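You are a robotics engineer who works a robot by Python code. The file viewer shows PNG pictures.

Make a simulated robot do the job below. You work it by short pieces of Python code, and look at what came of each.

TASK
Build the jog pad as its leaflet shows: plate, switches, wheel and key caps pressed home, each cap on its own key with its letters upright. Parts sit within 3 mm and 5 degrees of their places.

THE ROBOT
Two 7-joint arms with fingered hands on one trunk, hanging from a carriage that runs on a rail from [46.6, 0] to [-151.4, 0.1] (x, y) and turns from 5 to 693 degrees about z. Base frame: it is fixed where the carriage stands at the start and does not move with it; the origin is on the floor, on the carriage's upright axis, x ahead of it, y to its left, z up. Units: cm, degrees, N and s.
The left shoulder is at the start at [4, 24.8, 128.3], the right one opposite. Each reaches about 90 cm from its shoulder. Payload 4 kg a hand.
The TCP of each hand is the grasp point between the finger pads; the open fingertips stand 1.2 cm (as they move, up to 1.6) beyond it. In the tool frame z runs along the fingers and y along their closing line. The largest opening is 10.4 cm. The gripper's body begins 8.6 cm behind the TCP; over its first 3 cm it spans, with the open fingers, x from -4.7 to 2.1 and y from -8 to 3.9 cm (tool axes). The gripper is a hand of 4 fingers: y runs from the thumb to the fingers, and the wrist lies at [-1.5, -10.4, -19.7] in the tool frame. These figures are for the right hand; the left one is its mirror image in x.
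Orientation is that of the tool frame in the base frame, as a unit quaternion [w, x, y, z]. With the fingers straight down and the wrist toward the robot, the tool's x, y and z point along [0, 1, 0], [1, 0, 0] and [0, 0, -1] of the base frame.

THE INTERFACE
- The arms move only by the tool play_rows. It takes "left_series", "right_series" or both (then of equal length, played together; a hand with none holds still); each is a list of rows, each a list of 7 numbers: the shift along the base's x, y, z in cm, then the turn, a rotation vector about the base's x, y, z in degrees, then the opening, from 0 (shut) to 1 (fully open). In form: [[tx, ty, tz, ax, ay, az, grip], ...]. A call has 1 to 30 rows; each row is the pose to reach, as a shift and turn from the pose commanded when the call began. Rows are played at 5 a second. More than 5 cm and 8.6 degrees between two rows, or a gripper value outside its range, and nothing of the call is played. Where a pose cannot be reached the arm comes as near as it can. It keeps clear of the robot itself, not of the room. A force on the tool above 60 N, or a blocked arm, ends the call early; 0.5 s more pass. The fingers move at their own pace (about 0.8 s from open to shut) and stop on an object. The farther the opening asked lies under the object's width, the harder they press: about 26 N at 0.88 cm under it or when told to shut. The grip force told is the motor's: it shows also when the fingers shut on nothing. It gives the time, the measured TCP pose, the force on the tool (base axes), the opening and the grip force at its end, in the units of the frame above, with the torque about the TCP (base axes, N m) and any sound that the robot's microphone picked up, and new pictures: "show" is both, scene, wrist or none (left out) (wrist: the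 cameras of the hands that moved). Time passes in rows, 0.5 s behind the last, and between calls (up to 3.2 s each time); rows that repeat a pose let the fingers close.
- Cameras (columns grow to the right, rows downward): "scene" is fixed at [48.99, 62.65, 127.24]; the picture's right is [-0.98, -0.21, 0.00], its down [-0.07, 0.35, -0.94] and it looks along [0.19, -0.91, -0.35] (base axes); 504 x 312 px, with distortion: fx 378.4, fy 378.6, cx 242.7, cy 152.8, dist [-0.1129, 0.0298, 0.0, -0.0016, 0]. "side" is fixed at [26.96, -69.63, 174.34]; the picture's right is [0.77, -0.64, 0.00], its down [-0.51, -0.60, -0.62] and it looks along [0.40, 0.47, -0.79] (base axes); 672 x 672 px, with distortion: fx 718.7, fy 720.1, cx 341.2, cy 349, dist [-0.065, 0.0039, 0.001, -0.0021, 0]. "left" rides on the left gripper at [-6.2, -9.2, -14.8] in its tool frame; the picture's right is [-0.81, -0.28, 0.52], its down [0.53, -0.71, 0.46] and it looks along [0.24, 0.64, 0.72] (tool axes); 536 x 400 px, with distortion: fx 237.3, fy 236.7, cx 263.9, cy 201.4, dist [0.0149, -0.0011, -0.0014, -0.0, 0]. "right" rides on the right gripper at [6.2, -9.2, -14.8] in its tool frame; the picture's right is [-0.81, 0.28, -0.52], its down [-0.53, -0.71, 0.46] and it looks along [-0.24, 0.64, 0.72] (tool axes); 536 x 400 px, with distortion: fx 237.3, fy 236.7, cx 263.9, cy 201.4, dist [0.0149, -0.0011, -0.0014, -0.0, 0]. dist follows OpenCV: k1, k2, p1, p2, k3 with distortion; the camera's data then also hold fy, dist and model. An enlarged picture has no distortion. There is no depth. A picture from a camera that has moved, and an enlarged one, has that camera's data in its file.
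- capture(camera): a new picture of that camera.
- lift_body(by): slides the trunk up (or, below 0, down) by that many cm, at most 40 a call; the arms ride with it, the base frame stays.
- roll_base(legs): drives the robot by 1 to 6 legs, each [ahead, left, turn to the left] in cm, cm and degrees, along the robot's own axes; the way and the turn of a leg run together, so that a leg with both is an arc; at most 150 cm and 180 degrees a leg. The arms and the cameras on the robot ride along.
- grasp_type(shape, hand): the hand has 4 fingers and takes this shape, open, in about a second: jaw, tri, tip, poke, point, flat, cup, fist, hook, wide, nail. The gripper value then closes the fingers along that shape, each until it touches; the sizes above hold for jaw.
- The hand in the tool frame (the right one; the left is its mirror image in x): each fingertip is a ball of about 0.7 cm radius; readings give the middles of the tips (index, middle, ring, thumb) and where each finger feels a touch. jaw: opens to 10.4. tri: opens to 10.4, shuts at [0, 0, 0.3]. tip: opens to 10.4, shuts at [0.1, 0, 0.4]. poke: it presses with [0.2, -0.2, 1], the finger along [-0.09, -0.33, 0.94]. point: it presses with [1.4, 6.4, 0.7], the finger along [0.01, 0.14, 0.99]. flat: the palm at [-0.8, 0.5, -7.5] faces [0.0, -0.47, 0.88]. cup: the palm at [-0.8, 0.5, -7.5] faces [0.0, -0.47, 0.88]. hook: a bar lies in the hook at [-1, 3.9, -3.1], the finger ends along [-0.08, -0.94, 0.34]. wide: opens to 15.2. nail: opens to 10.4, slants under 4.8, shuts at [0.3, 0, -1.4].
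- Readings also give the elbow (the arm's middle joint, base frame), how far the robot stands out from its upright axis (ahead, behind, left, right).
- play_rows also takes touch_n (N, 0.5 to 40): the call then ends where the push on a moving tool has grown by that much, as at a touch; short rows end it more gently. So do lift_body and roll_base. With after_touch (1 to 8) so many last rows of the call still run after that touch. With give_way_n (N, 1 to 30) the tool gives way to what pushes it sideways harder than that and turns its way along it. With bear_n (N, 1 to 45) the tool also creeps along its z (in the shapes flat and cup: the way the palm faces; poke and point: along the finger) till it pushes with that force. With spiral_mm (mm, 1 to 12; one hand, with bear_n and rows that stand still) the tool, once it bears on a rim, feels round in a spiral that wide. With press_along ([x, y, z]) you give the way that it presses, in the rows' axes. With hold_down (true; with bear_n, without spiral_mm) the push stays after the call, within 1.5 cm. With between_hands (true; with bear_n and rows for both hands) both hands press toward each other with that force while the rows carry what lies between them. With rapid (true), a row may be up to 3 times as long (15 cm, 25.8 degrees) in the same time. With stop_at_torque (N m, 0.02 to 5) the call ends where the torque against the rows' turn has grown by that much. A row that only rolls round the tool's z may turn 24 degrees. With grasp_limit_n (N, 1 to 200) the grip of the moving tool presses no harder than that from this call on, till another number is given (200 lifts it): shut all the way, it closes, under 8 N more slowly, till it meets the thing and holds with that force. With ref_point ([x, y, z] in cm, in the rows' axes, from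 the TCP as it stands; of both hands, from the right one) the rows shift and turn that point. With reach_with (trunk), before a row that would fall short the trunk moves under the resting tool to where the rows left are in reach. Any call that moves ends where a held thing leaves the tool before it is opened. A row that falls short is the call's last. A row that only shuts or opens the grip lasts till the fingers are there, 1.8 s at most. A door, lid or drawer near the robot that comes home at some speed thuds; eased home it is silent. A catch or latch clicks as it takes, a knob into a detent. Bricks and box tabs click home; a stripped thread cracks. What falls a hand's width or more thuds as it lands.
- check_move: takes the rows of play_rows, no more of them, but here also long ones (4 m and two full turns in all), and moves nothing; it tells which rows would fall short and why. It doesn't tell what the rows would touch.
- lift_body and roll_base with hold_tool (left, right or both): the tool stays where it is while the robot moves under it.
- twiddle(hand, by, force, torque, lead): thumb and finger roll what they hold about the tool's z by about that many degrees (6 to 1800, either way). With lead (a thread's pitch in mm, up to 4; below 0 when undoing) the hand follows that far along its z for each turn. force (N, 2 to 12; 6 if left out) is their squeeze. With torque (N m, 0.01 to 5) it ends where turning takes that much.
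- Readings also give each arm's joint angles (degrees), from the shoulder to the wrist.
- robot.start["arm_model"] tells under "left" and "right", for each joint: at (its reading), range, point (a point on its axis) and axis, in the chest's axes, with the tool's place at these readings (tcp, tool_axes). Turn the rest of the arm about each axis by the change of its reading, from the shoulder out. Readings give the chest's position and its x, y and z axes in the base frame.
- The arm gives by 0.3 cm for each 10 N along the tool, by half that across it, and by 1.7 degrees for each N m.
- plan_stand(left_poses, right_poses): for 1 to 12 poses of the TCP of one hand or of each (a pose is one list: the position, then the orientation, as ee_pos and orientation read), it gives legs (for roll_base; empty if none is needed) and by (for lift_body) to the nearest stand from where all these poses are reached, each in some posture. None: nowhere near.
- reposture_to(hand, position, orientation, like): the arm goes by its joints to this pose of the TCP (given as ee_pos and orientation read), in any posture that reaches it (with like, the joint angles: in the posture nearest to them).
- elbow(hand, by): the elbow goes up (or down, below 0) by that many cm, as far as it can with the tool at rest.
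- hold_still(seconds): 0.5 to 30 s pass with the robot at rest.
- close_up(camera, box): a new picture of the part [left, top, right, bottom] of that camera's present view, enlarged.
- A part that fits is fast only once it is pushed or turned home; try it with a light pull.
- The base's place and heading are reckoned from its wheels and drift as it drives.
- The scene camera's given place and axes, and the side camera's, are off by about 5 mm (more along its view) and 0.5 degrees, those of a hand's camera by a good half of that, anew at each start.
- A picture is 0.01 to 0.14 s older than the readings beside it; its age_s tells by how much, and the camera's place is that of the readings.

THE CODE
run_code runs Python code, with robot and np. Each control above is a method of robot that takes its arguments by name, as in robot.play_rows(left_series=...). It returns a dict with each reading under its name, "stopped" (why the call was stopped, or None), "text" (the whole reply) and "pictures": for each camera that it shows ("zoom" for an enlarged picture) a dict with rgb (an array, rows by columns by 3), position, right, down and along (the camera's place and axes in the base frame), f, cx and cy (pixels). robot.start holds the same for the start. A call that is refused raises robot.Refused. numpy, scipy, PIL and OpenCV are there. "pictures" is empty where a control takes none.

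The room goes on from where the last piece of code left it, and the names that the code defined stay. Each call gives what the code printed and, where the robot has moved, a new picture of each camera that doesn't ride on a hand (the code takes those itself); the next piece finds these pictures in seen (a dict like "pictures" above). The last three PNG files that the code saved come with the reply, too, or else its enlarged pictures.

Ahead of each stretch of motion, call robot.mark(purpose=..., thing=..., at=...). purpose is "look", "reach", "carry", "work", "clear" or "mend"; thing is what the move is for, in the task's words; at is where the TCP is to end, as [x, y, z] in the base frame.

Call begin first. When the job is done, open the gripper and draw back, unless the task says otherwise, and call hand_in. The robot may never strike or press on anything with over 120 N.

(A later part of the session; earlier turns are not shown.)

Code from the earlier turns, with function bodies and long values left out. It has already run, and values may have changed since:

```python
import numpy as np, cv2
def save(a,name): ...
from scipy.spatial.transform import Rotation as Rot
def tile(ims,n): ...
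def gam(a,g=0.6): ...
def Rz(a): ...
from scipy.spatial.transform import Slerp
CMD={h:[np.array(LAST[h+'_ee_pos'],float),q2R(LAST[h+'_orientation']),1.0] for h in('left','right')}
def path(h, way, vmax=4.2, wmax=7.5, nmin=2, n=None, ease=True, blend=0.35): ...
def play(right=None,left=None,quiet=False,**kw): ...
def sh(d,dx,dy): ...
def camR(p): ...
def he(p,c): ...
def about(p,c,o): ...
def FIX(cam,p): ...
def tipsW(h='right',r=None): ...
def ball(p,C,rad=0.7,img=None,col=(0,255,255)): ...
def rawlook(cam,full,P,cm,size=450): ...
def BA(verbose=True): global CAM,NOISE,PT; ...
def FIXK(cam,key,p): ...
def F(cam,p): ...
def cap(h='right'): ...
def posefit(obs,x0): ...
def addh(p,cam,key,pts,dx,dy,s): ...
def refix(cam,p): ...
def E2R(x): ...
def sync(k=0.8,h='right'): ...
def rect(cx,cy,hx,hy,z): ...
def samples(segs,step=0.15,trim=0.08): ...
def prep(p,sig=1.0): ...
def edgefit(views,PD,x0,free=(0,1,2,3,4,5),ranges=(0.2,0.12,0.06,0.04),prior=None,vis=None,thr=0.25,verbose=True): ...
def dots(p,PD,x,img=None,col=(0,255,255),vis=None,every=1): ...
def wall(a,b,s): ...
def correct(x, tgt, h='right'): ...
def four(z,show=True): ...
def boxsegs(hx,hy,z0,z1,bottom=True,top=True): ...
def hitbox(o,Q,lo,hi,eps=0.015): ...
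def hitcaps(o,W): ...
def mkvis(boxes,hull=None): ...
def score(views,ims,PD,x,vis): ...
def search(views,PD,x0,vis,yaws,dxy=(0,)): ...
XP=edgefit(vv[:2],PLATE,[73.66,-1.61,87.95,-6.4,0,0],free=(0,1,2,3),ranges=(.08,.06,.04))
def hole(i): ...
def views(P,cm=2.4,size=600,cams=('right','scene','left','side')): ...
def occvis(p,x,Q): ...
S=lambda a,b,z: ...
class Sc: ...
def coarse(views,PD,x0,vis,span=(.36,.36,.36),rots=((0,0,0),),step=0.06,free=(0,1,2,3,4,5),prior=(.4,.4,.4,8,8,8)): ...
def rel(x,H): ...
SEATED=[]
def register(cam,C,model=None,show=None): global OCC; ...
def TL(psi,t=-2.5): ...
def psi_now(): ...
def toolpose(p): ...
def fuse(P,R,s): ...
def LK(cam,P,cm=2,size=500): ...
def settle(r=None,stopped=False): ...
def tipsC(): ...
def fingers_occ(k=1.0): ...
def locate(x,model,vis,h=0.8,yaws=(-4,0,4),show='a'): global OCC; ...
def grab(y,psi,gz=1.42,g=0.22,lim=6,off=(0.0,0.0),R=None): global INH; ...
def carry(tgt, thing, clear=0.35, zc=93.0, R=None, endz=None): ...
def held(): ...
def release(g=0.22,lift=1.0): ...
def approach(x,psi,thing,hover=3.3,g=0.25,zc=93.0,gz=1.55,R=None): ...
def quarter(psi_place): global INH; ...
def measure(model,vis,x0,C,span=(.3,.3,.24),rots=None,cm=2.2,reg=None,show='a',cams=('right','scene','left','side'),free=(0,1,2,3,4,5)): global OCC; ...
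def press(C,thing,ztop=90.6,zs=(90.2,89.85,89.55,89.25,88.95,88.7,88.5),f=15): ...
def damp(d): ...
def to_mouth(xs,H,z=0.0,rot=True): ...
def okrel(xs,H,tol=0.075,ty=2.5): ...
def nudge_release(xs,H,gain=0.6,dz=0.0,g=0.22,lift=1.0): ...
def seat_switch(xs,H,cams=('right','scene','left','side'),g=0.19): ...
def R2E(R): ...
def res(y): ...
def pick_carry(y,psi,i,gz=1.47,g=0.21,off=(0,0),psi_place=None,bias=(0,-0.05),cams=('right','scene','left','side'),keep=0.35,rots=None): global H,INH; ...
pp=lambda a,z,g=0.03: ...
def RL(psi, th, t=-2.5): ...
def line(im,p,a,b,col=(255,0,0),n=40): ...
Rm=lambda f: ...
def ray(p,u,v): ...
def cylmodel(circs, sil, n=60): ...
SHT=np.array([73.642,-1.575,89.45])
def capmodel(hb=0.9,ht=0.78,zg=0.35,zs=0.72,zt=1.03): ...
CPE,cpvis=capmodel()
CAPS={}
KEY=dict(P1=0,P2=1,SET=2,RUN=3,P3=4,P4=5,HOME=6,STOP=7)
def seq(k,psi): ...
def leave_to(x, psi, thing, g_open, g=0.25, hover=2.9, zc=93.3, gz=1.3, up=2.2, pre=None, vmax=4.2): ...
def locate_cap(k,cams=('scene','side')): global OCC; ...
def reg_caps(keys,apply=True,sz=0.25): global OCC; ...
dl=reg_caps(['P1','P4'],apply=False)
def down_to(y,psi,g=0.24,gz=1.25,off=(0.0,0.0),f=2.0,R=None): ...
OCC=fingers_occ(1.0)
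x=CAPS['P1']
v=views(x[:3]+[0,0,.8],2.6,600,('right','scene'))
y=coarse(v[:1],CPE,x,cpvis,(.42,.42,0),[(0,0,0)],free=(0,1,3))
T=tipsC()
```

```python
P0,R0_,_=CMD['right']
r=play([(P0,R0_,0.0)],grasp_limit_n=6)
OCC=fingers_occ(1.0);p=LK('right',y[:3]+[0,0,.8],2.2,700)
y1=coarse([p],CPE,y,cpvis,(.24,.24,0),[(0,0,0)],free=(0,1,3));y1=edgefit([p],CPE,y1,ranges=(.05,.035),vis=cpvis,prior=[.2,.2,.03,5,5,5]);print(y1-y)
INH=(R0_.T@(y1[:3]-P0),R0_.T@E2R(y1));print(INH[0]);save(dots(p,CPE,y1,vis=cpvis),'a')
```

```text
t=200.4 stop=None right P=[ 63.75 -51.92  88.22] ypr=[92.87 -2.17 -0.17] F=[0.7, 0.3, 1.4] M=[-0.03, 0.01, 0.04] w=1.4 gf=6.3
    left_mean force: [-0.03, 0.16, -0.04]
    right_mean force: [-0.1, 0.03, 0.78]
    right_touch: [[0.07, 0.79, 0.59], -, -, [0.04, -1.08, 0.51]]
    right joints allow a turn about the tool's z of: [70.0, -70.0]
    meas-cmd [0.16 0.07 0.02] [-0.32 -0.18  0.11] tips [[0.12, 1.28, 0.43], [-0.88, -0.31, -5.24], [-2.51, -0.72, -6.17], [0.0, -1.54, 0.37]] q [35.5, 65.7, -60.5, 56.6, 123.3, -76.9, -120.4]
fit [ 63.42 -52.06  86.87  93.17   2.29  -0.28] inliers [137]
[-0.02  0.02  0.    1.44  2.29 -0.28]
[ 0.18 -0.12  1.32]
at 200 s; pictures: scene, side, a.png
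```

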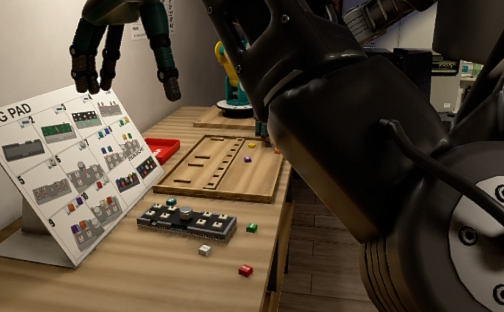

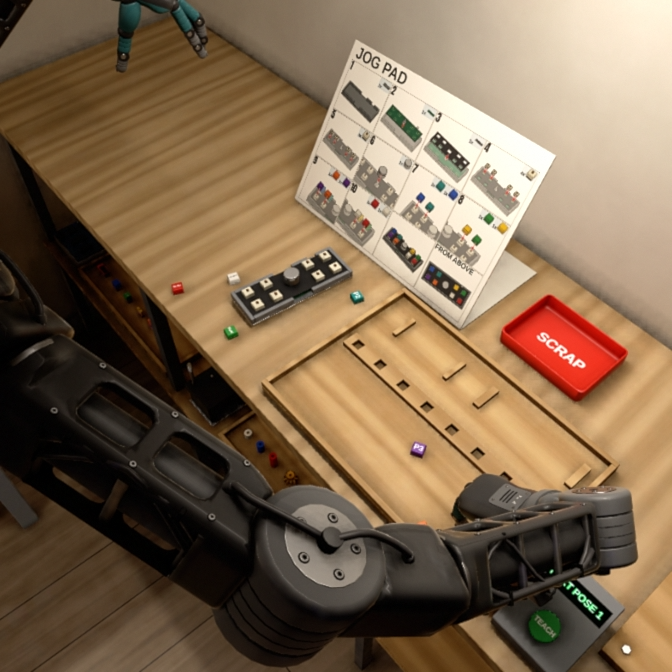

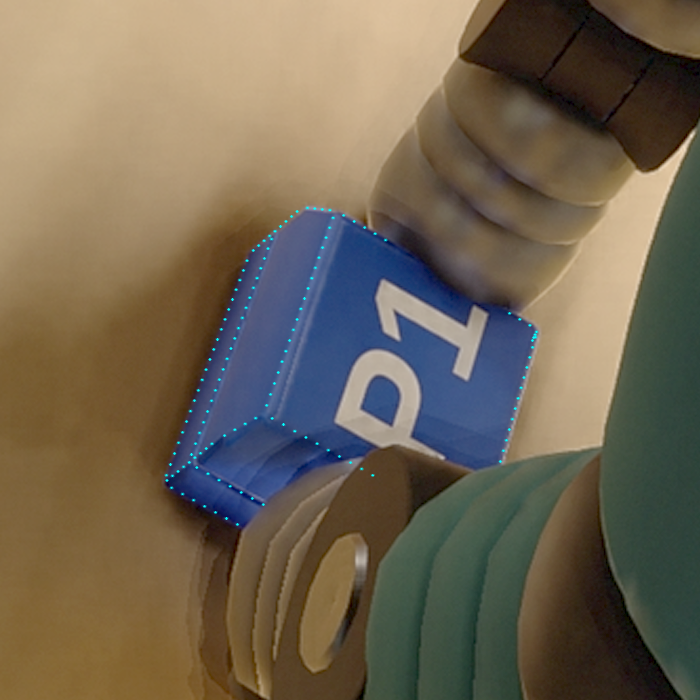

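```python
def stem(i):
    return np.array([*STEMS[i][:2],89.06])
order=[0,1,2,3,4,5,7,6];STEMS={}
for i,(xx,h) in zip(order,SEATED): STEMS[i]=xx[:3]+E2R(xx)@np.array([0,0,1.4]);print(i,(STEMS[i]-hole(i))@Rz(XP[3]),xx[3:])
robot.mark(purpose='carry',thing='blue key cap P1',at=[float(stem(0)[0]),float(stem(0)[1]),90.3])
P0,R0_,_=CMD['right'];r=play([(P0+[0,0,z],R0_,0.0) for z in(.3,.9,1.5)])
OCC=fingers_occ(1.0);xh=held();p=LK('right',xh[:3]+[0,0,.8],2.2,700)
y2=edgefit([p],CPE,xh,ranges=(.1,.05,.035),vis=cpvis,prior=[.1,.1,.3,5,5,5]);print(y2-xh);save(dots(p,CPE,y2,vis=cpvis),'a')
```

```text
0 [-0.02  0.04  0.98] [-7.05  0.18 -0.4 ]
1 [-0.    0.04  0.96] [-7.28 -0.52 -0.22]
2 [0.02 0.05 0.98] [-6.77 -1.6  -0.52]
3 [0.03 0.04 0.97] [-6.93 -0.95 -0.36]
4 [-0.03  0.02  0.97] [-7.11  0.19  0.14]
5 [-0.    0.01  0.96] [-7.05 -0.1   0.16]
7 [0.03 0.02 0.95] [-7.37 -1.5   0.16]
6 [ 0.04 -0.    0.93] [-6.63 -0.69  0.7 ]
t=201.4 stop=None right P=[ 63.7  -51.95  89.78] ypr=[92.98 -2.06 -0.17] F=[0.5, -0.4, 0.7] M=[0.01, -0.04, 0.0] w=1.38 gf=6.5
    right_touch: [[0.14, 0.81, 0.58], -, -, [-0.09, -0.93, 0.47]]
    right joints allow a turn about the tool's z of: [70.0, -70.0]
    meas-cmd [0.11 0.04 0.08] [-0.43 -0.19  0.23] tips [[0.12, 1.28, 0.43], [-0.89, -0.2, -5.72], [-2.5, -0.33, -6.65], [0.0, -1.54, 0.37]] q [35.6, 67.7, -59.9, 59.6, 123.4, -77.2, -118.8]
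fit [ 63.39 -52.09  88.37  93.11   3.22   1.7 ] inliers [136]
[-0.03 -0.03 -0.   -0.06  0.93  1.98]
at 201 s; pictures: scene, side, a.png
```

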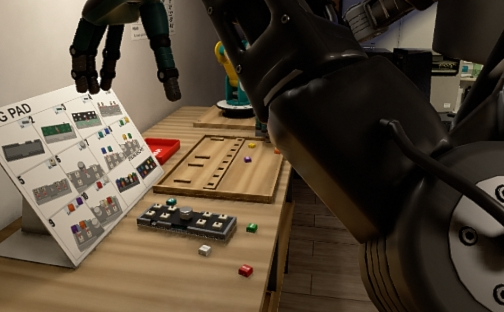

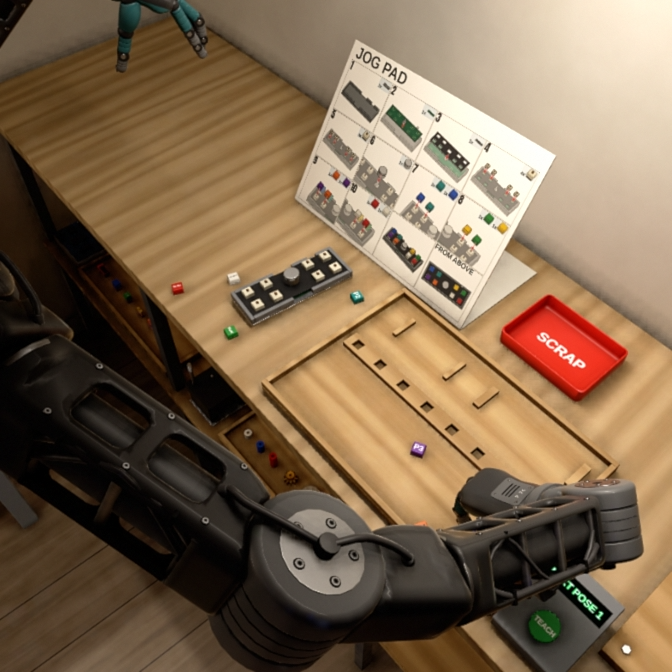

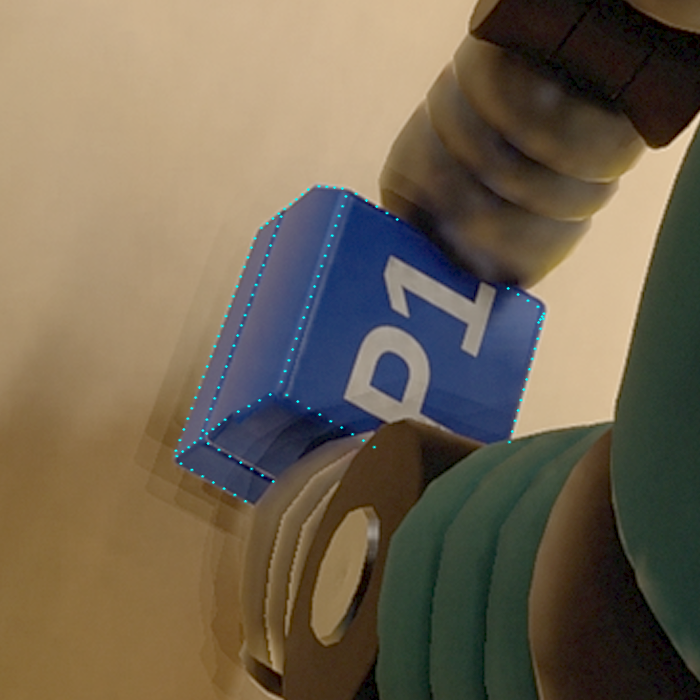

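```python
CY=-6.9
CR=[(0,0,0),(0,4,0),(0,-4,0),(0,0,4),(0,0,-4),(3,0,0),(-3,0,0)]
def carry_cap(k,name,clear=0.55,zc=93.3,lift=1.8,mark=True):
    S=stem(KEY[k]);Rt=Rz(CY)@INH[1].T;Pt=S-Rt@INH[0]+[0,0,clear]
    if mark: robot.mark(purpose='carry',thing=name,at=[float(v) for v in Pt-[0,0,clear]])
    P0,R0_,g0=CMD['right'];d=Pt-P0;d[2]=0;u=d/np.linalg.norm(d);kk=min(3,np.linalg.norm(d)/4)
    way=([(P0+[0,0,lift],None,None)] if lift else [])+[(np.r_[(P0+u*kk*0.6)[:2],zc-0.5],None,None),(np.r_[(Pt-u*kk*0.7)[:2],zc],Rt,None),(Pt+[0,0,1.4],Rt,None),(Pt,Rt,None)]
    r=play(path('right',way,vmax=3.8));settle();return r
def meas_cap(k,x0,span=(.36,.36,.36),cams=('right','scene','left','side'),rots=CR,show='a'):
    S=stem(KEY[k]);x,v=measure(CPE,cpvis,x0,S+[0,0,.5],cm=2.3,span=span,rots=rots,cams=cams,show=show)
    print('rel stem',(x[:3]-S)@Rz(XP[3]),'yaw %.1f pitch %.1f roll %.1f'%((x[3]-CY+180)%360-180,x[4],x[5]),'below TCP %.2f'%(CMD['right'][0][2]-x[2]));return x
P0,R0_,_=CMD['right'];INH=(R0_.T@(y2[:3]-P0),R0_.T@E2R([0,0,0,y2[3],2,1]))
r=carry_cap('P1','',lift=0,mark=False)
xc=meas_cap('P1',held())
```

```text
t=205.3 stop=None right P=[66.56  0.85 91.12] ypr=[-7.02 -4.2  -0.96] F=[-0.1, -0.1, 0.4] M=[-0.03, 0.02, 0.0] w=1.24 gf=5.9
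    right_touch: [[0.14, 0.84, 0.58], -, -, [0.12, -0.84, 0.55]]
    right joints allow a turn about the tool's z of: [50.0, -250.0]
    meas-cmd [0.04 0.21 0.17] [0.07 0.3  0.17] tips [[0.12, 1.28, 0.43], [-0.89, -0.2, -5.72], [-2.5, -0.33, -6.65], [0.06, -1.32, 0.32]] q [21.1, 14.6, -62.9, 102.5, -13.7, -85.9, 70.3]
right reg [0.21 0.2  0.02 0.03]; left [0.02 0.  ]; fit [66.92  1.18 89.56 -7.74 -2.32 -1.18] inliers [117, 137, 129, 110]
rel stem [0.38 0.4  0.5 ] yaw -0.8 pitch -2.3 roll -1.2 below TCP 1.49
at 205 s; pictures: scene, side, a.png
```

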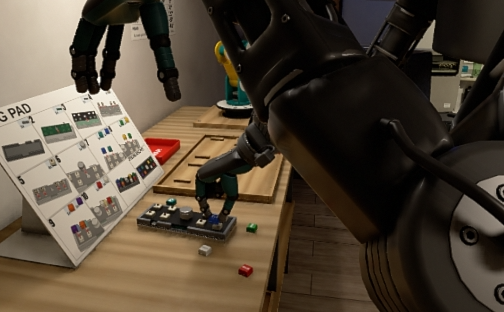

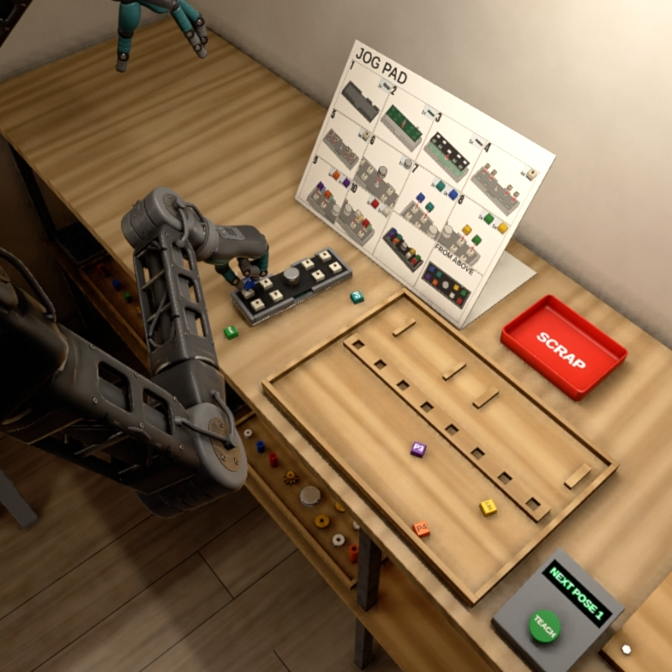

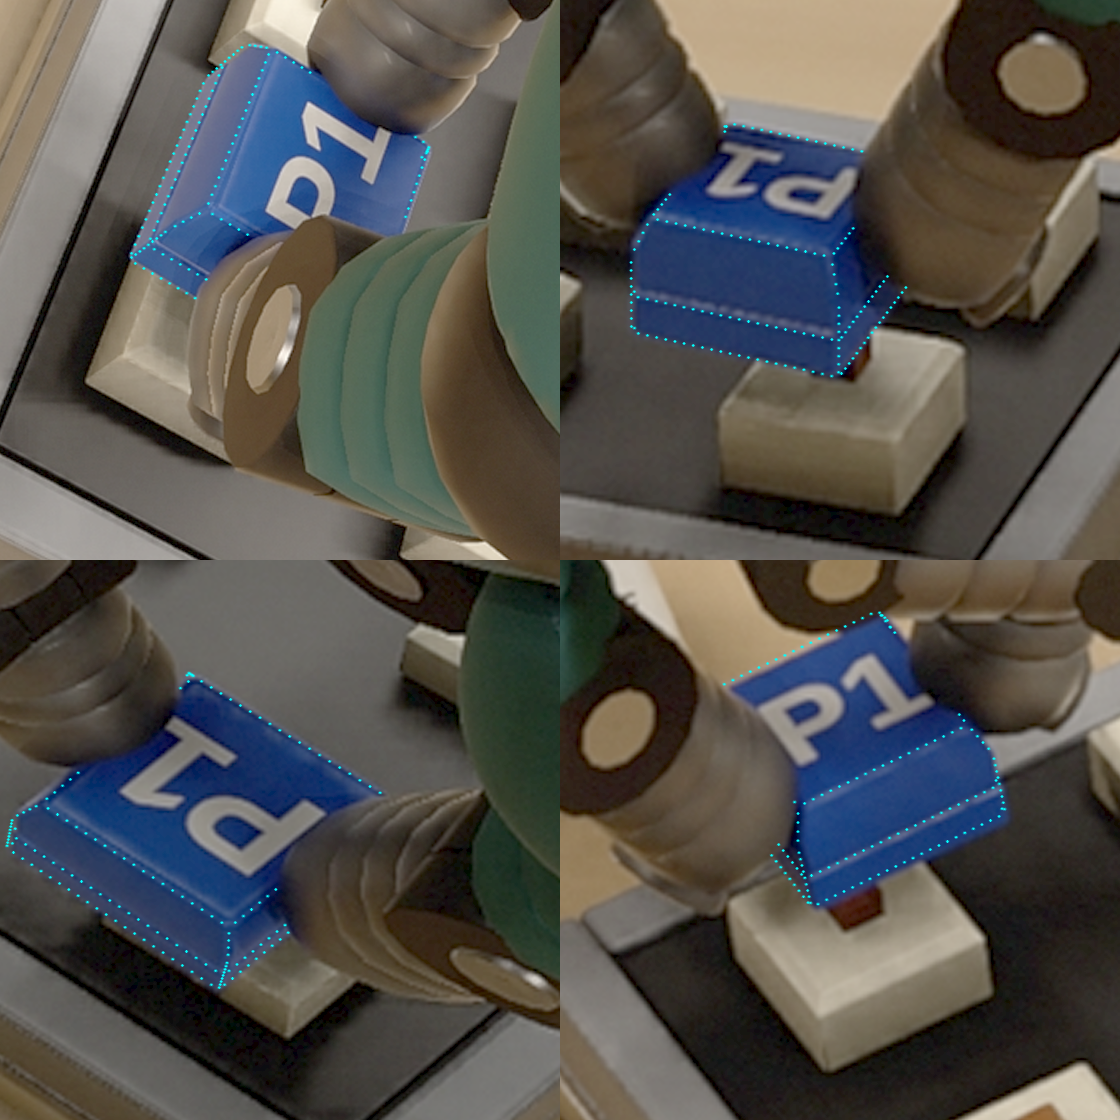

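```python
def to_stem(x,k,z=0.12,rot=True,lim=None):
    S=stem(KEY[k]);tg=np.array([*(S+[0,0,z]),*([CY,0,0] if rot else x[3:])]);t2=tg.copy();t2[:3]=x[:3]+damp(tg[:3]-x[:3])
    Pt,Rt=correct(x,t2);dz=max(0,x[2]-tg[2]);kw={} if lim is None else dict(grasp_limit_n=lim)
    r=play([(Pt+[0,0,f*dz],Rt,0.0) for f in(0.5,0.0)],**kw);return tg
tg=to_stem(xc,'P1',0.15,lim=4)
xc=meas_cap('P1',tg,span=(.24,.24,.24))
```

```text
t=206.2 stop=None right P=[66.41  0.54 90.74] ypr=[-6.5  -2.16  0.53] F=[0.4, -0.4, 0.2] M=[0.02, 0.02, -0.04] w=1.53 gf=4.4
    right_touch: [[0.14, 0.78, 0.48], -, -, [0.09, -0.9, 0.54]]
    right joints allow a turn about the tool's z of: [60.0, -250.0]
    meas-cmd [-0.11 -0.1   0.04] [ 0.3  -0.13 -0.19] tips [[0.12, 1.28, 0.43], [-0.78, -0.36, -5.71], [-2.51, -0.45, -6.42], [0.15, -1.51, 0.24]] q [20.3, 15.9, -61.6, 103.5, -11.0, -84.6, 69.6]
right reg [-0.09 -0.12  0.09 -0.38]; left [ 0.03 -0.  ]; fit [66.49  0.72 89.22 -6.68  0.41  1.65] inliers [112, 150, 141, 134]
rel stem [ 0.01 -0.1   0.16] yaw 0.2 pitch 0.4 roll 1.7 below TCP 1.57
at 206 s; pictures: scene, side, a.png
```

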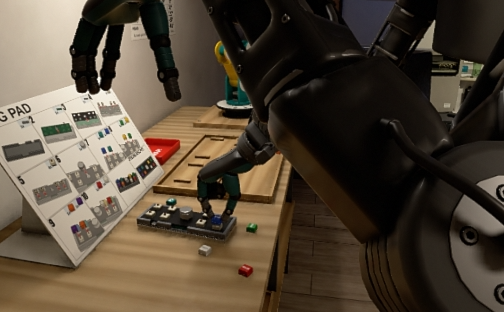

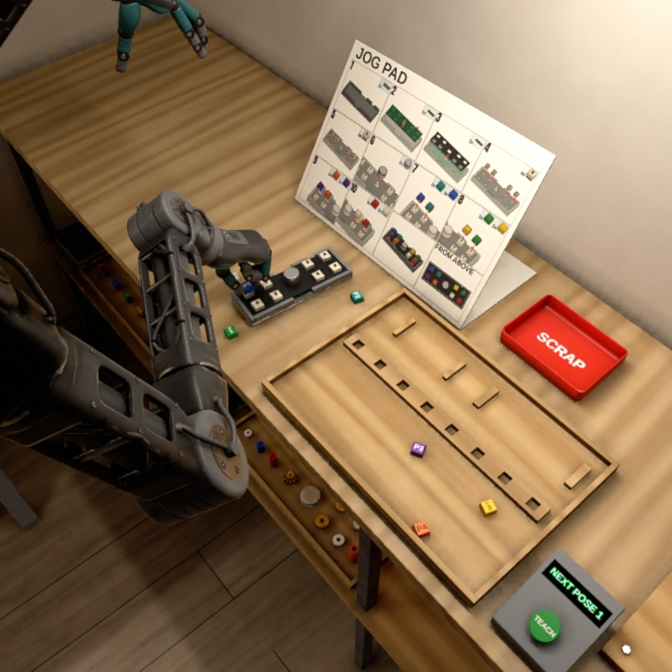

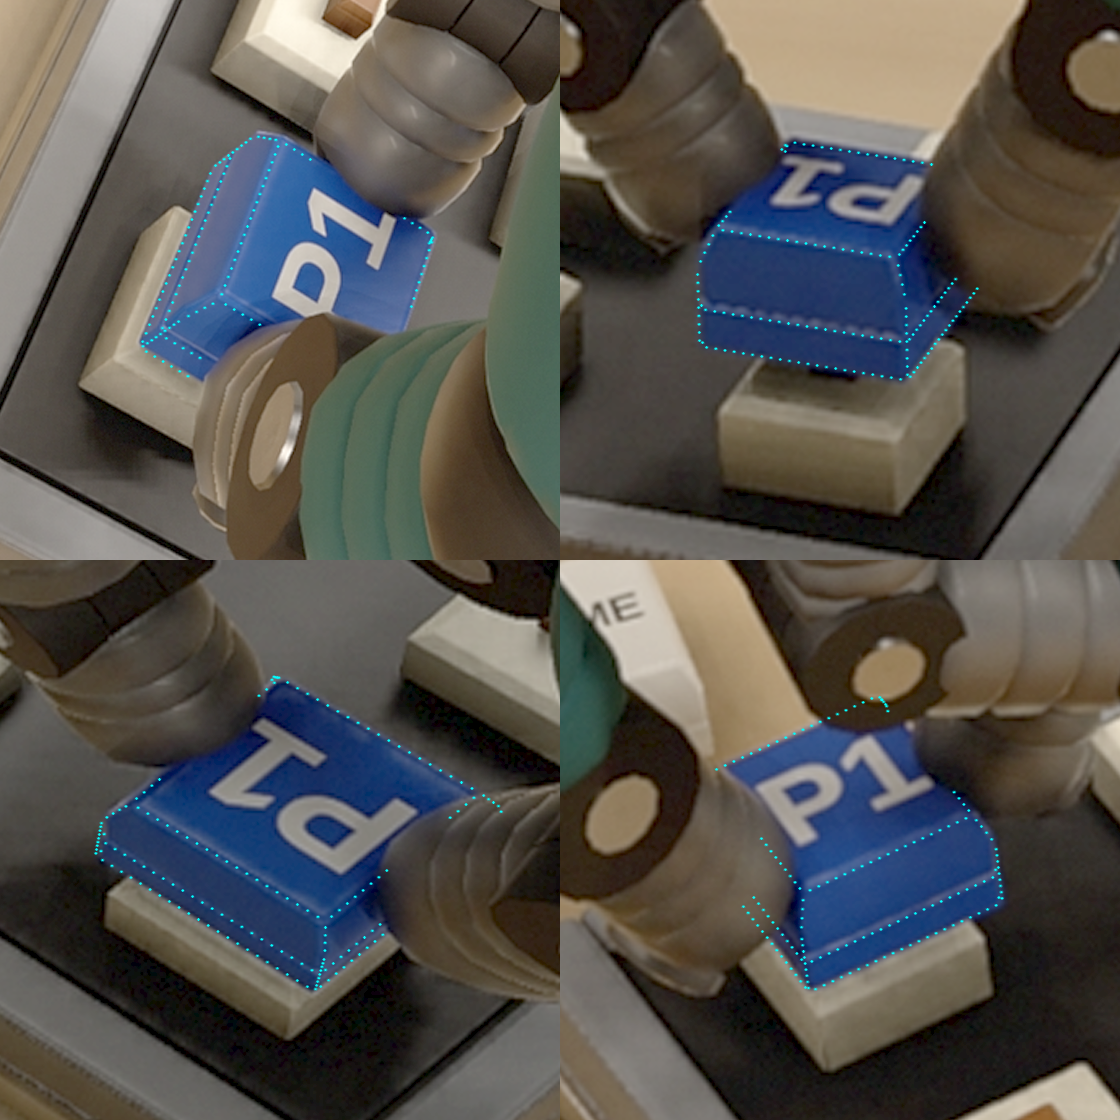

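```python
def push_cap(x,k,name,gain=0.7,f=7,depth=0.85,lim=None):
    S=stem(KEY[k]);d=(S-x[:3])*gain;d[2]=0;P0,R0_,_=CMD['right'];h=x[2]-S[2];P1=P0+d
    robot.mark(purpose='work',thing=name,at=[float(P1[0]),float(P1[1]),float(P0[2]-h-0.35)])
    zs=[max(0,h-0.1)]+list(np.arange(h+0.05,h+depth,0.16));kw={} if lim is None else dict(grasp_limit_n=lim)
    r=play([(P1-[0,0,z],R0_,0.0) for z in zs],touch_n=f,**kw)
    if r['stopped']: CMD['right'][0][:2]=P1[:2]
    return r
r=push_cap(xc,'P1','blue key cap P1')
xc=meas_cap('P1',[*(stem(0)-[0,0,.15]),CY,0,0],span=(.18,.18,.3))
```

```text
t=207.7 stop=None right P=[66.36  0.54 90.1 ] ypr=[-6.5  -2.24  0.61] F=[-0.5, 1.8, 4.4] M=[0.0, 0.01, 0.0] w=1.54 gf=3.4
    right_touch: [[0.07, 0.94, 0.48], -, -, [0.13, -0.87, 0.5]]
    right joints allow a turn about the tool's z of: [60.0, -250.0]
    heard: snap
    meas-cmd [-0.09 -0.11  0.16] [ 0.38 -0.22 -0.19] tips [[0.12, 1.28, 0.43], [-0.88, -0.31, -5.58], [-2.49, -0.53, -6.3], [0.06, -1.44, 0.32]] q [20.0, 15.8, -61.7, 102.8, -11.4, -83.7, 70.0]
right reg [-0.02 -0.05  0.28 -0.39]; left [ 0.02 -0.  ]; fit [66.51  0.83 88.77 -6.64 -0.2   1.78] inliers [108, 139, 121, 126]
rel stem [ 0.01  0.   -0.29] yaw 0.3 pitch -0.2 roll 1.8 below TCP 1.45
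at 208 s; pictures: scene, side, a.png
```

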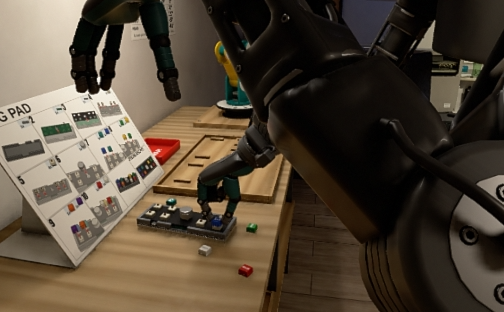

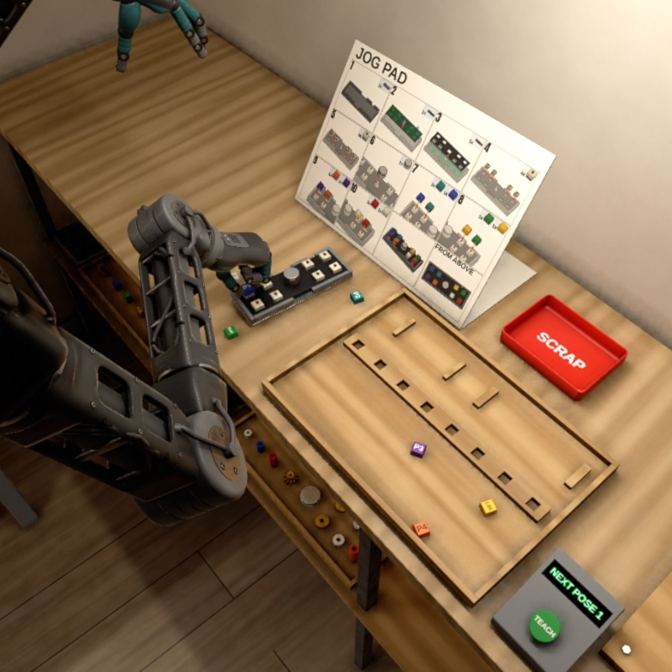

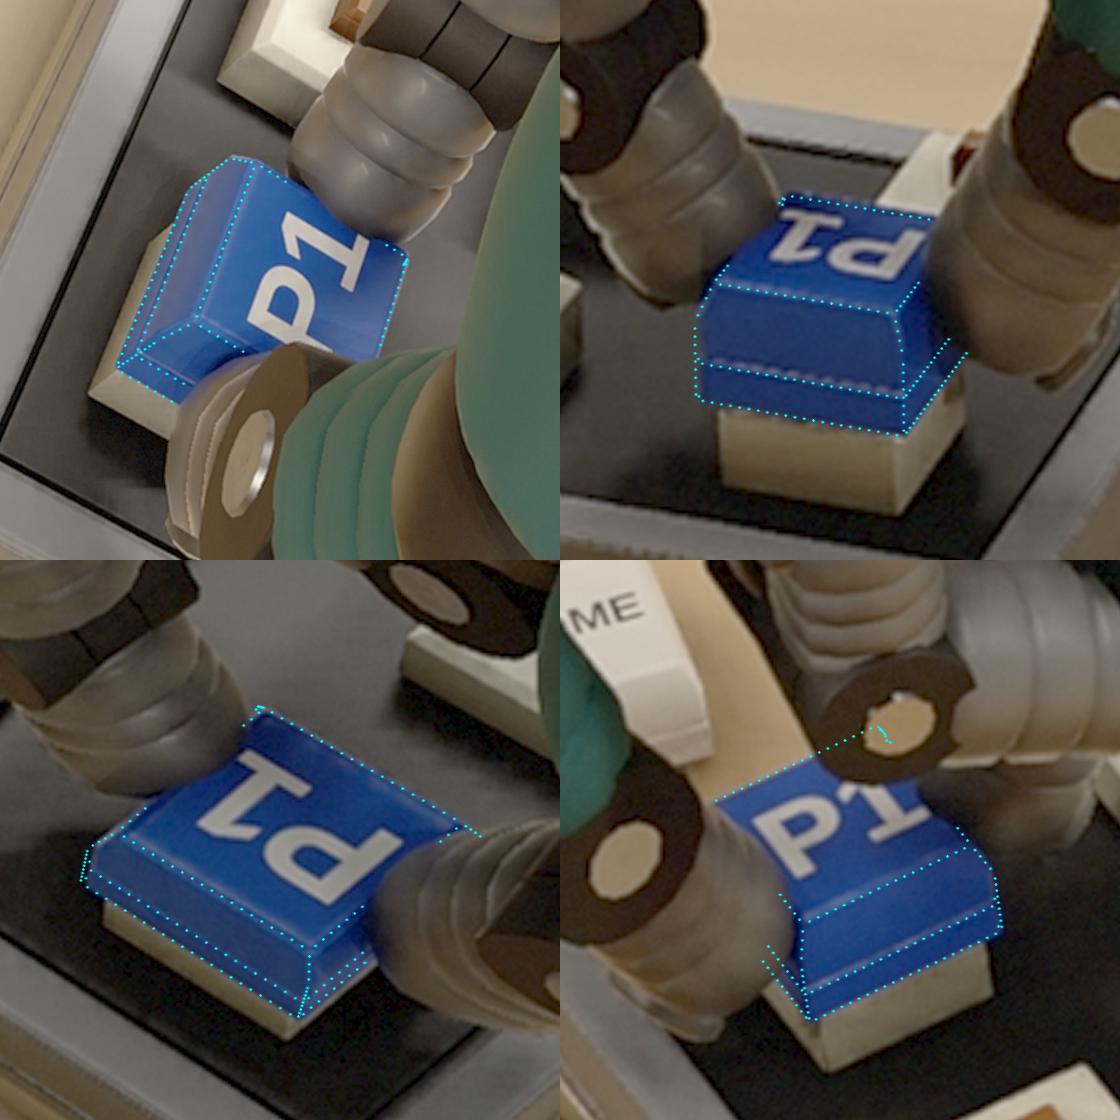

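```python
PLACED={'P1':xc.copy()}
def capped(k):
    j=order.index(KEY[k]);SEATED[j]=(SEATED[j][0],1.65)
capped('P1')
r=leave_to(CAPS['P2'],-15.8,'teal key cap P2',0.22,hover=3.0,zc=92.8)
y=locate_cap('P2',cams=('scene','left'))
```

```text
rows 9
t=210.4 stop=None right P=[ 80.06 -10.22  88.43] ypr=[-15.69  -2.25   0.31] F=[0.3, -0.2, 0.5] M=[0.01, 0.01, 0.05] w=2.47 gf=0.0
    right joints allow a turn about the tool's z of: [90.0, -140.0]
    meas-cmd [-0.28 -0.06 -0.53] [0.37 0.16 0.12] tips [[0.02, 2.05, 0.37], [-0.79, -0.38, -4.86], [-2.61, -0.75, -5.59], [-0.06, -1.98, 0.32]] q [28.9, 18.3, -51.3, 84.3, -2.2, -72.2, 66.7]
fit [  80.44  -10.27   85.96 -105.76    0.      0.  ] inliers [136]
seen - map [ 0.1  -0.11  0.    0.03] cmd [ 80.25 -10.21  88.66]
at 210 s; pictures: scene, side, a.png
```

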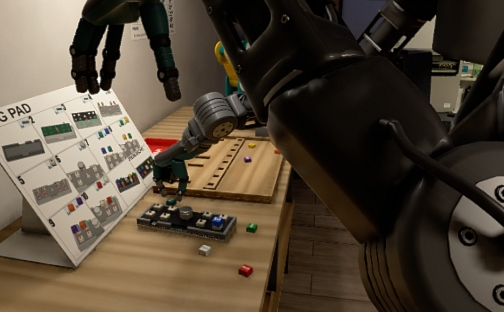

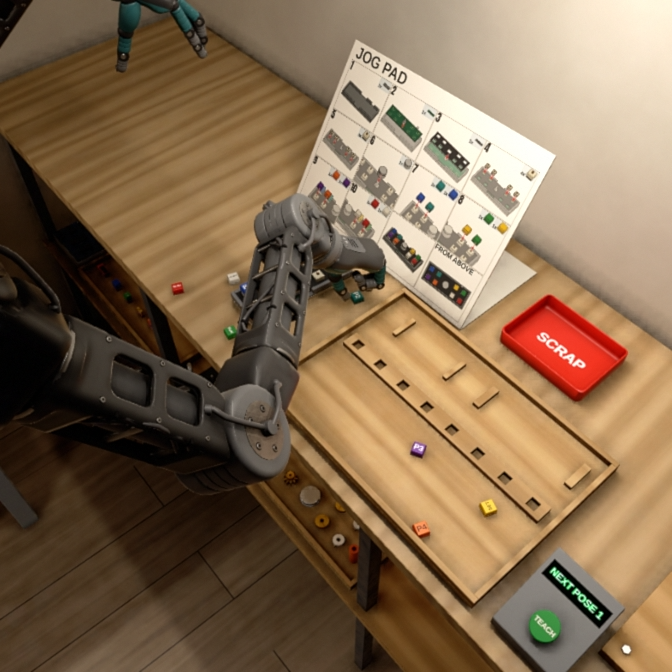

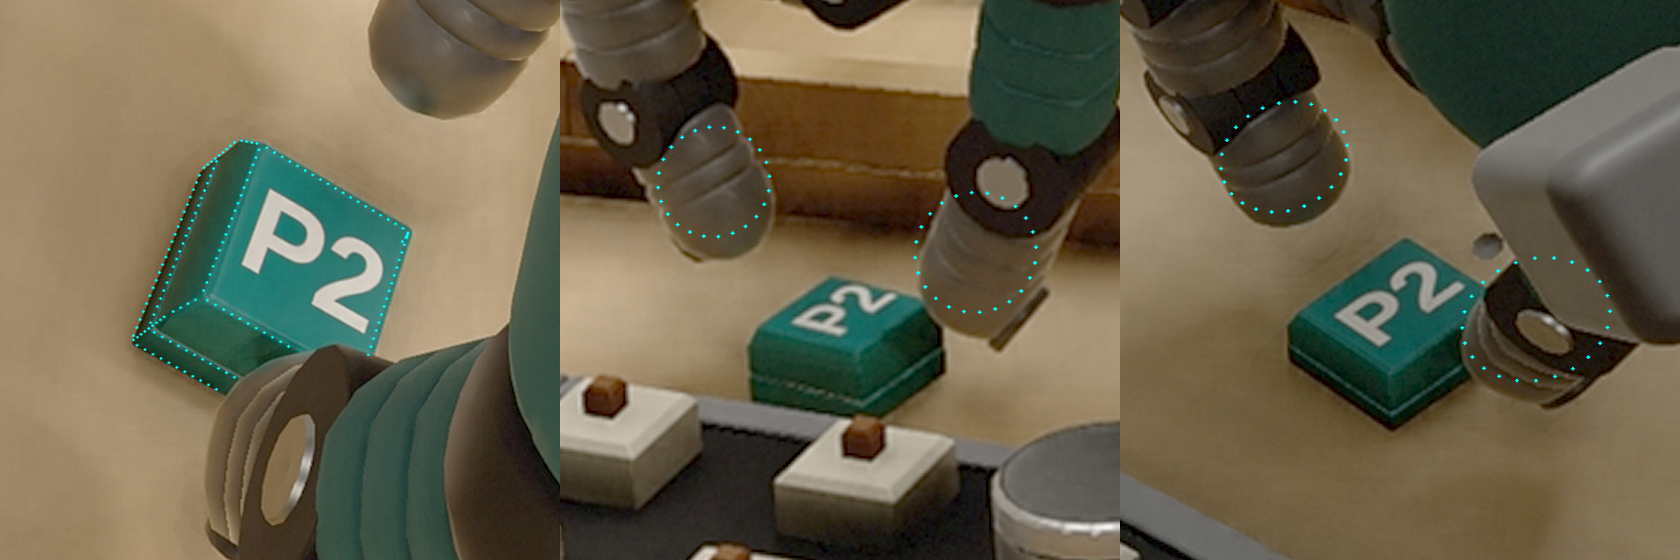

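```python
def relocate(k):
    global OCC
    x=CAPS[k];OCC=fingers_occ(1.05);v=[LK('right',x[:3]+[0,0,.6],2.4,560)]
    y=coarse(v,CPE,x,cpvis,(.42,.42,0),[(0,0,0)],free=(0,1,3));y=edgefit(v,CPE,y,free=(0,1,3),ranges=(.05,.035),vis=cpvis,verbose=False);print('seen - map',(y-x)[:4],'cmd',CMD['right'][0])
    return y
def pick_cap(y,psi,g=0.24,off=(0,0),lim=4.5,f=3.0,gz=1.17):
    global INH,OCC
    r=down_to(y,psi,g=g,gz=gz,off=off,f=f)
    P0,R0_,_=CMD['right']
    if r['stopped'] and P0[2]-y[2]>1.6: print('EARLY TOUCH');return None
    P0[2]=y[2]+1.3 if 'right_touch' in r['text'] else P0[2]
    r=play([(P0,R0_,0.0)],grasp_limit_n=lim)
    OCC=fingers_occ(1.0);p=LK('right',y[:3]+[0,0,.8],2.2,700)
    y1=coarse([p],CPE,y,cpvis,(.36,.36,0),[(a,0,0) for a in(-4,0,4)],free=(0,1,3));y1=edgefit([p],CPE,y1,ranges=(.05,.035),vis=cpvis,prior=[.2,.2,.03,5,3,3]);print(y1-y)
    INH=(R0_.T@(y1[:3]-P0),R0_.T@E2R(y1));print('in hand',INH[0]);save(dots(p,CPE,y1,vis=cpvis),'b');return y1
CMD['right'][0]=np.array([80.12,-10.2,88.42]);y=relocate('P2')
y1=pick_cap(y,-15.8)
```

```text
seen - map [-0.14  0.01  0.   -0.09] cmd [ 80.12 -10.2   88.42]
t=211.5 stop=None right P=[ 80.14 -10.29  87.27] ypr=[-15.68  -2.63  -0.13] F=[-0.9, -0.5, 0.1] M=[0.0, 0.0, 0.02] w=2.47 gf=0.0
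    right_touch: [-, -, -, [0.22, -2.41, 1.18]]
    right joints allow a turn about the tool's z of: [90.0, -140.0]
    meas-cmd [-0.04 -0.08  0.14] [-0.16 -0.09  0.11] tips [[0.02, 2.05, 0.37], [-0.79, -0.38, -4.86], [-2.61, -0.75, -5.59], [-0.06, -1.98, 0.32]] q [28.6, 17.7, -51.7, 82.6, -3.4, -70.9, 67.3]
t=212.9 stop=None right P=[ 80.15 -10.32  87.28] ypr=[-15.68  -2.63  -0.13] F=[-0.8, -0.4, 1.8] M=[-0.02, 0.0, -0.01] w=1.09 gf=4.5
    left_mean force: [-0.12, 0.05, 0.0]
    right_mean force: [-0.11, 0.01, 1.68]
    right_touch: [[-0.03, 0.84, 0.62], -, -, [0.01, -0.99, 0.49]]
    right joints allow a turn about the tool's z of: [90.0, -140.0]
    meas-cmd [-0.03 -0.11  0.02] [-0.16 -0.09  0.11] tips [[0.01, 1.24, 0.53], [-0.8, -0.39, -5.24], [-2.51, -0.73, -6.0], [0.03, -1.57, 0.34]] q [28.6, 17.7, -51.7, 82.6, -3.3, -70.9, 67.3]
fit [  80.11  -10.05   85.96 -105.74   -0.61   -0.88] inliers [133]
[-0.09  0.1  -0.    0.14 -0.61 -0.88]
in hand [ 0.14 -0.17  1.29]
at 213 s; pictures: scene, side, b.png
```

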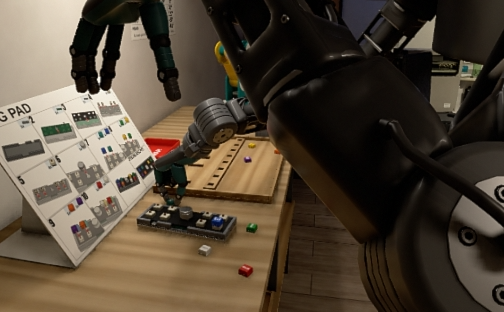

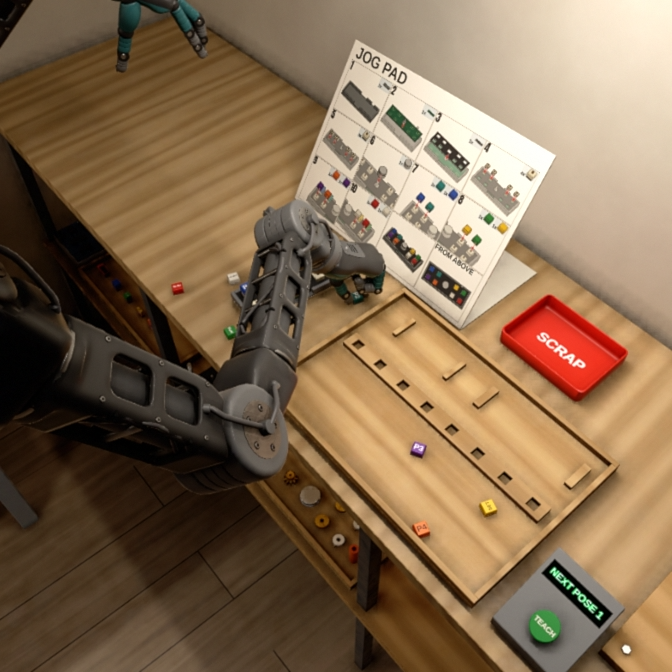

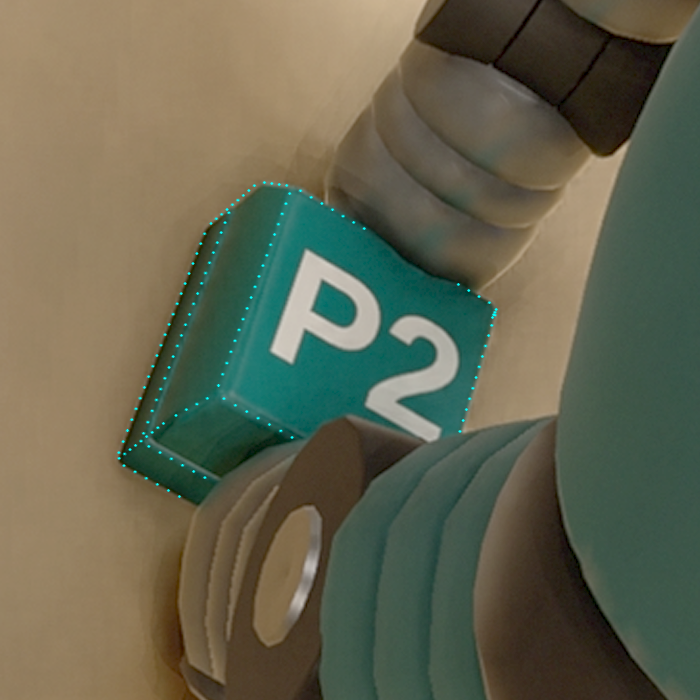

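```python
def soft(way,Pt,Rt,g,vmax):
    ps=path('right',way+[(Pt+[0,0,1.1],Rt,g)],vmax=vmax);return ps+[(Pt+[0,0,.4],Rt,g),(Pt,Rt,g)]
def carry_cap(k,name,clear=0.5,zc=93.0,lift=1.8):
    S=stem(KEY[k]);Rt=Rz(CY)@INH[1].T;Pt=S-Rt@(INH[0]+[0,0,.08])+[0,0,clear]
    robot.mark(purpose='carry',thing=name,at=[float(v) for v in Pt-[0,0,clear]])
    P0,R0_,g0=CMD['right'];d=Pt-P0;d[2]=0;u=d/np.linalg.norm(d);kk=min(3,np.linalg.norm(d)/4)
    Rm=Slerp([0,1],Rot.from_matrix([R0_,Rt]))(0.08).as_matrix()
    way=[(P0+[0,0,lift],None,None),(np.r_[(P0+u*kk*0.5)[:2],zc-0.5],Rm,None),(np.r_[(Pt-u*kk*0.4)[:2],zc],Rt,None)]
    ps=[(P0+[0,0,.35],R0_,0.0)]+soft(way,Pt,Rt,0.0,3.8);print('rows',len(ps))
    r=play(ps);settle(stopped=True);return r
def leave_to(x,psi,thing,g_open,g=0.25,hover=2.9,zc=93.3,gz=1.3,up=2.2,vmax=4.2,shift=(0,0,0)):
    robot.mark(purpose='reach',thing=thing,at=[float(x[0]),float(x[1]),float(x[2]+gz)])
    P0,R0_,g0=CMD['right'];R=TL(psi);Pg=np.array(x[:3])+[0,0,hover];d=Pg-P0;d[2]=0;u=d/np.linalg.norm(d);k=min(3,np.linalg.norm(d)/4);sh=np.array(shift,float)
    Ps=P0+[0,0,0.3]+sh;head=[(P0+[0,0,0.12]+sh*.5,R0_,g_open-0.03),(Ps,R0_,g_open)];CMD['right']=[Ps,R0_,g_open]
    a=np.r_[(P0+u*k*0.5)[:2],max(zc-0.3,P0[2]+up+0.4)];b=np.r_[(Pg-u*k*.6)[:2],max(zc-1,Pg[2]+2)]
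    ps=head+soft([(Ps+[0,0,up-.4],None,None),(a,None,None),(b,R,g)],Pg,R,g,vmax);CMD['right']=[P0,R0_,g0]
    print('rows',len(ps));r=play(ps);settle(stopped=True);return r
r=carry_cap('P2','teal key cap P2')
xc=meas_cap('P2',held())
```

```text
rows 19
t=217.2 stop=None right P=[70.09  0.33 90.94] ypr=[83.09 -3.39  0.89] F=[0.0, 0.1, 1.2] M=[0.01, -0.01, -0.01] w=1.11 gf=4.2
    right_touch: [[-0.04, 0.75, 0.66], -, -, [-0.09, -1.0, 0.5]]
    right joints allow a turn about the tool's z of: [150.0, -140.0]
    meas-cmd [ 0.05 -0.16 -0.  ] [0.04 0.28 0.1 ] tips [[0.1, 1.2, 0.39], [-0.76, -0.42, -5.62], [-2.5, -0.61, -6.29], [0.03, -1.57, 0.34]] q [43.6, 28.3, -68.8, 86.0, 76.6, -50.5, -41.0]
right reg [-0.04 -0.07  0.03 -0.  ]; left [ 0.03 -0.  ]; fit [69.98  0.27 89.47 -6.27  4.44 -1.42] inliers [115, 132, 115, 114]
rel stem [ 0.12 -0.14  0.41] yaw 0.6 pitch 4.4 roll -1.4 below TCP 1.52
at 217 s; pictures: scene, side, a.png
```

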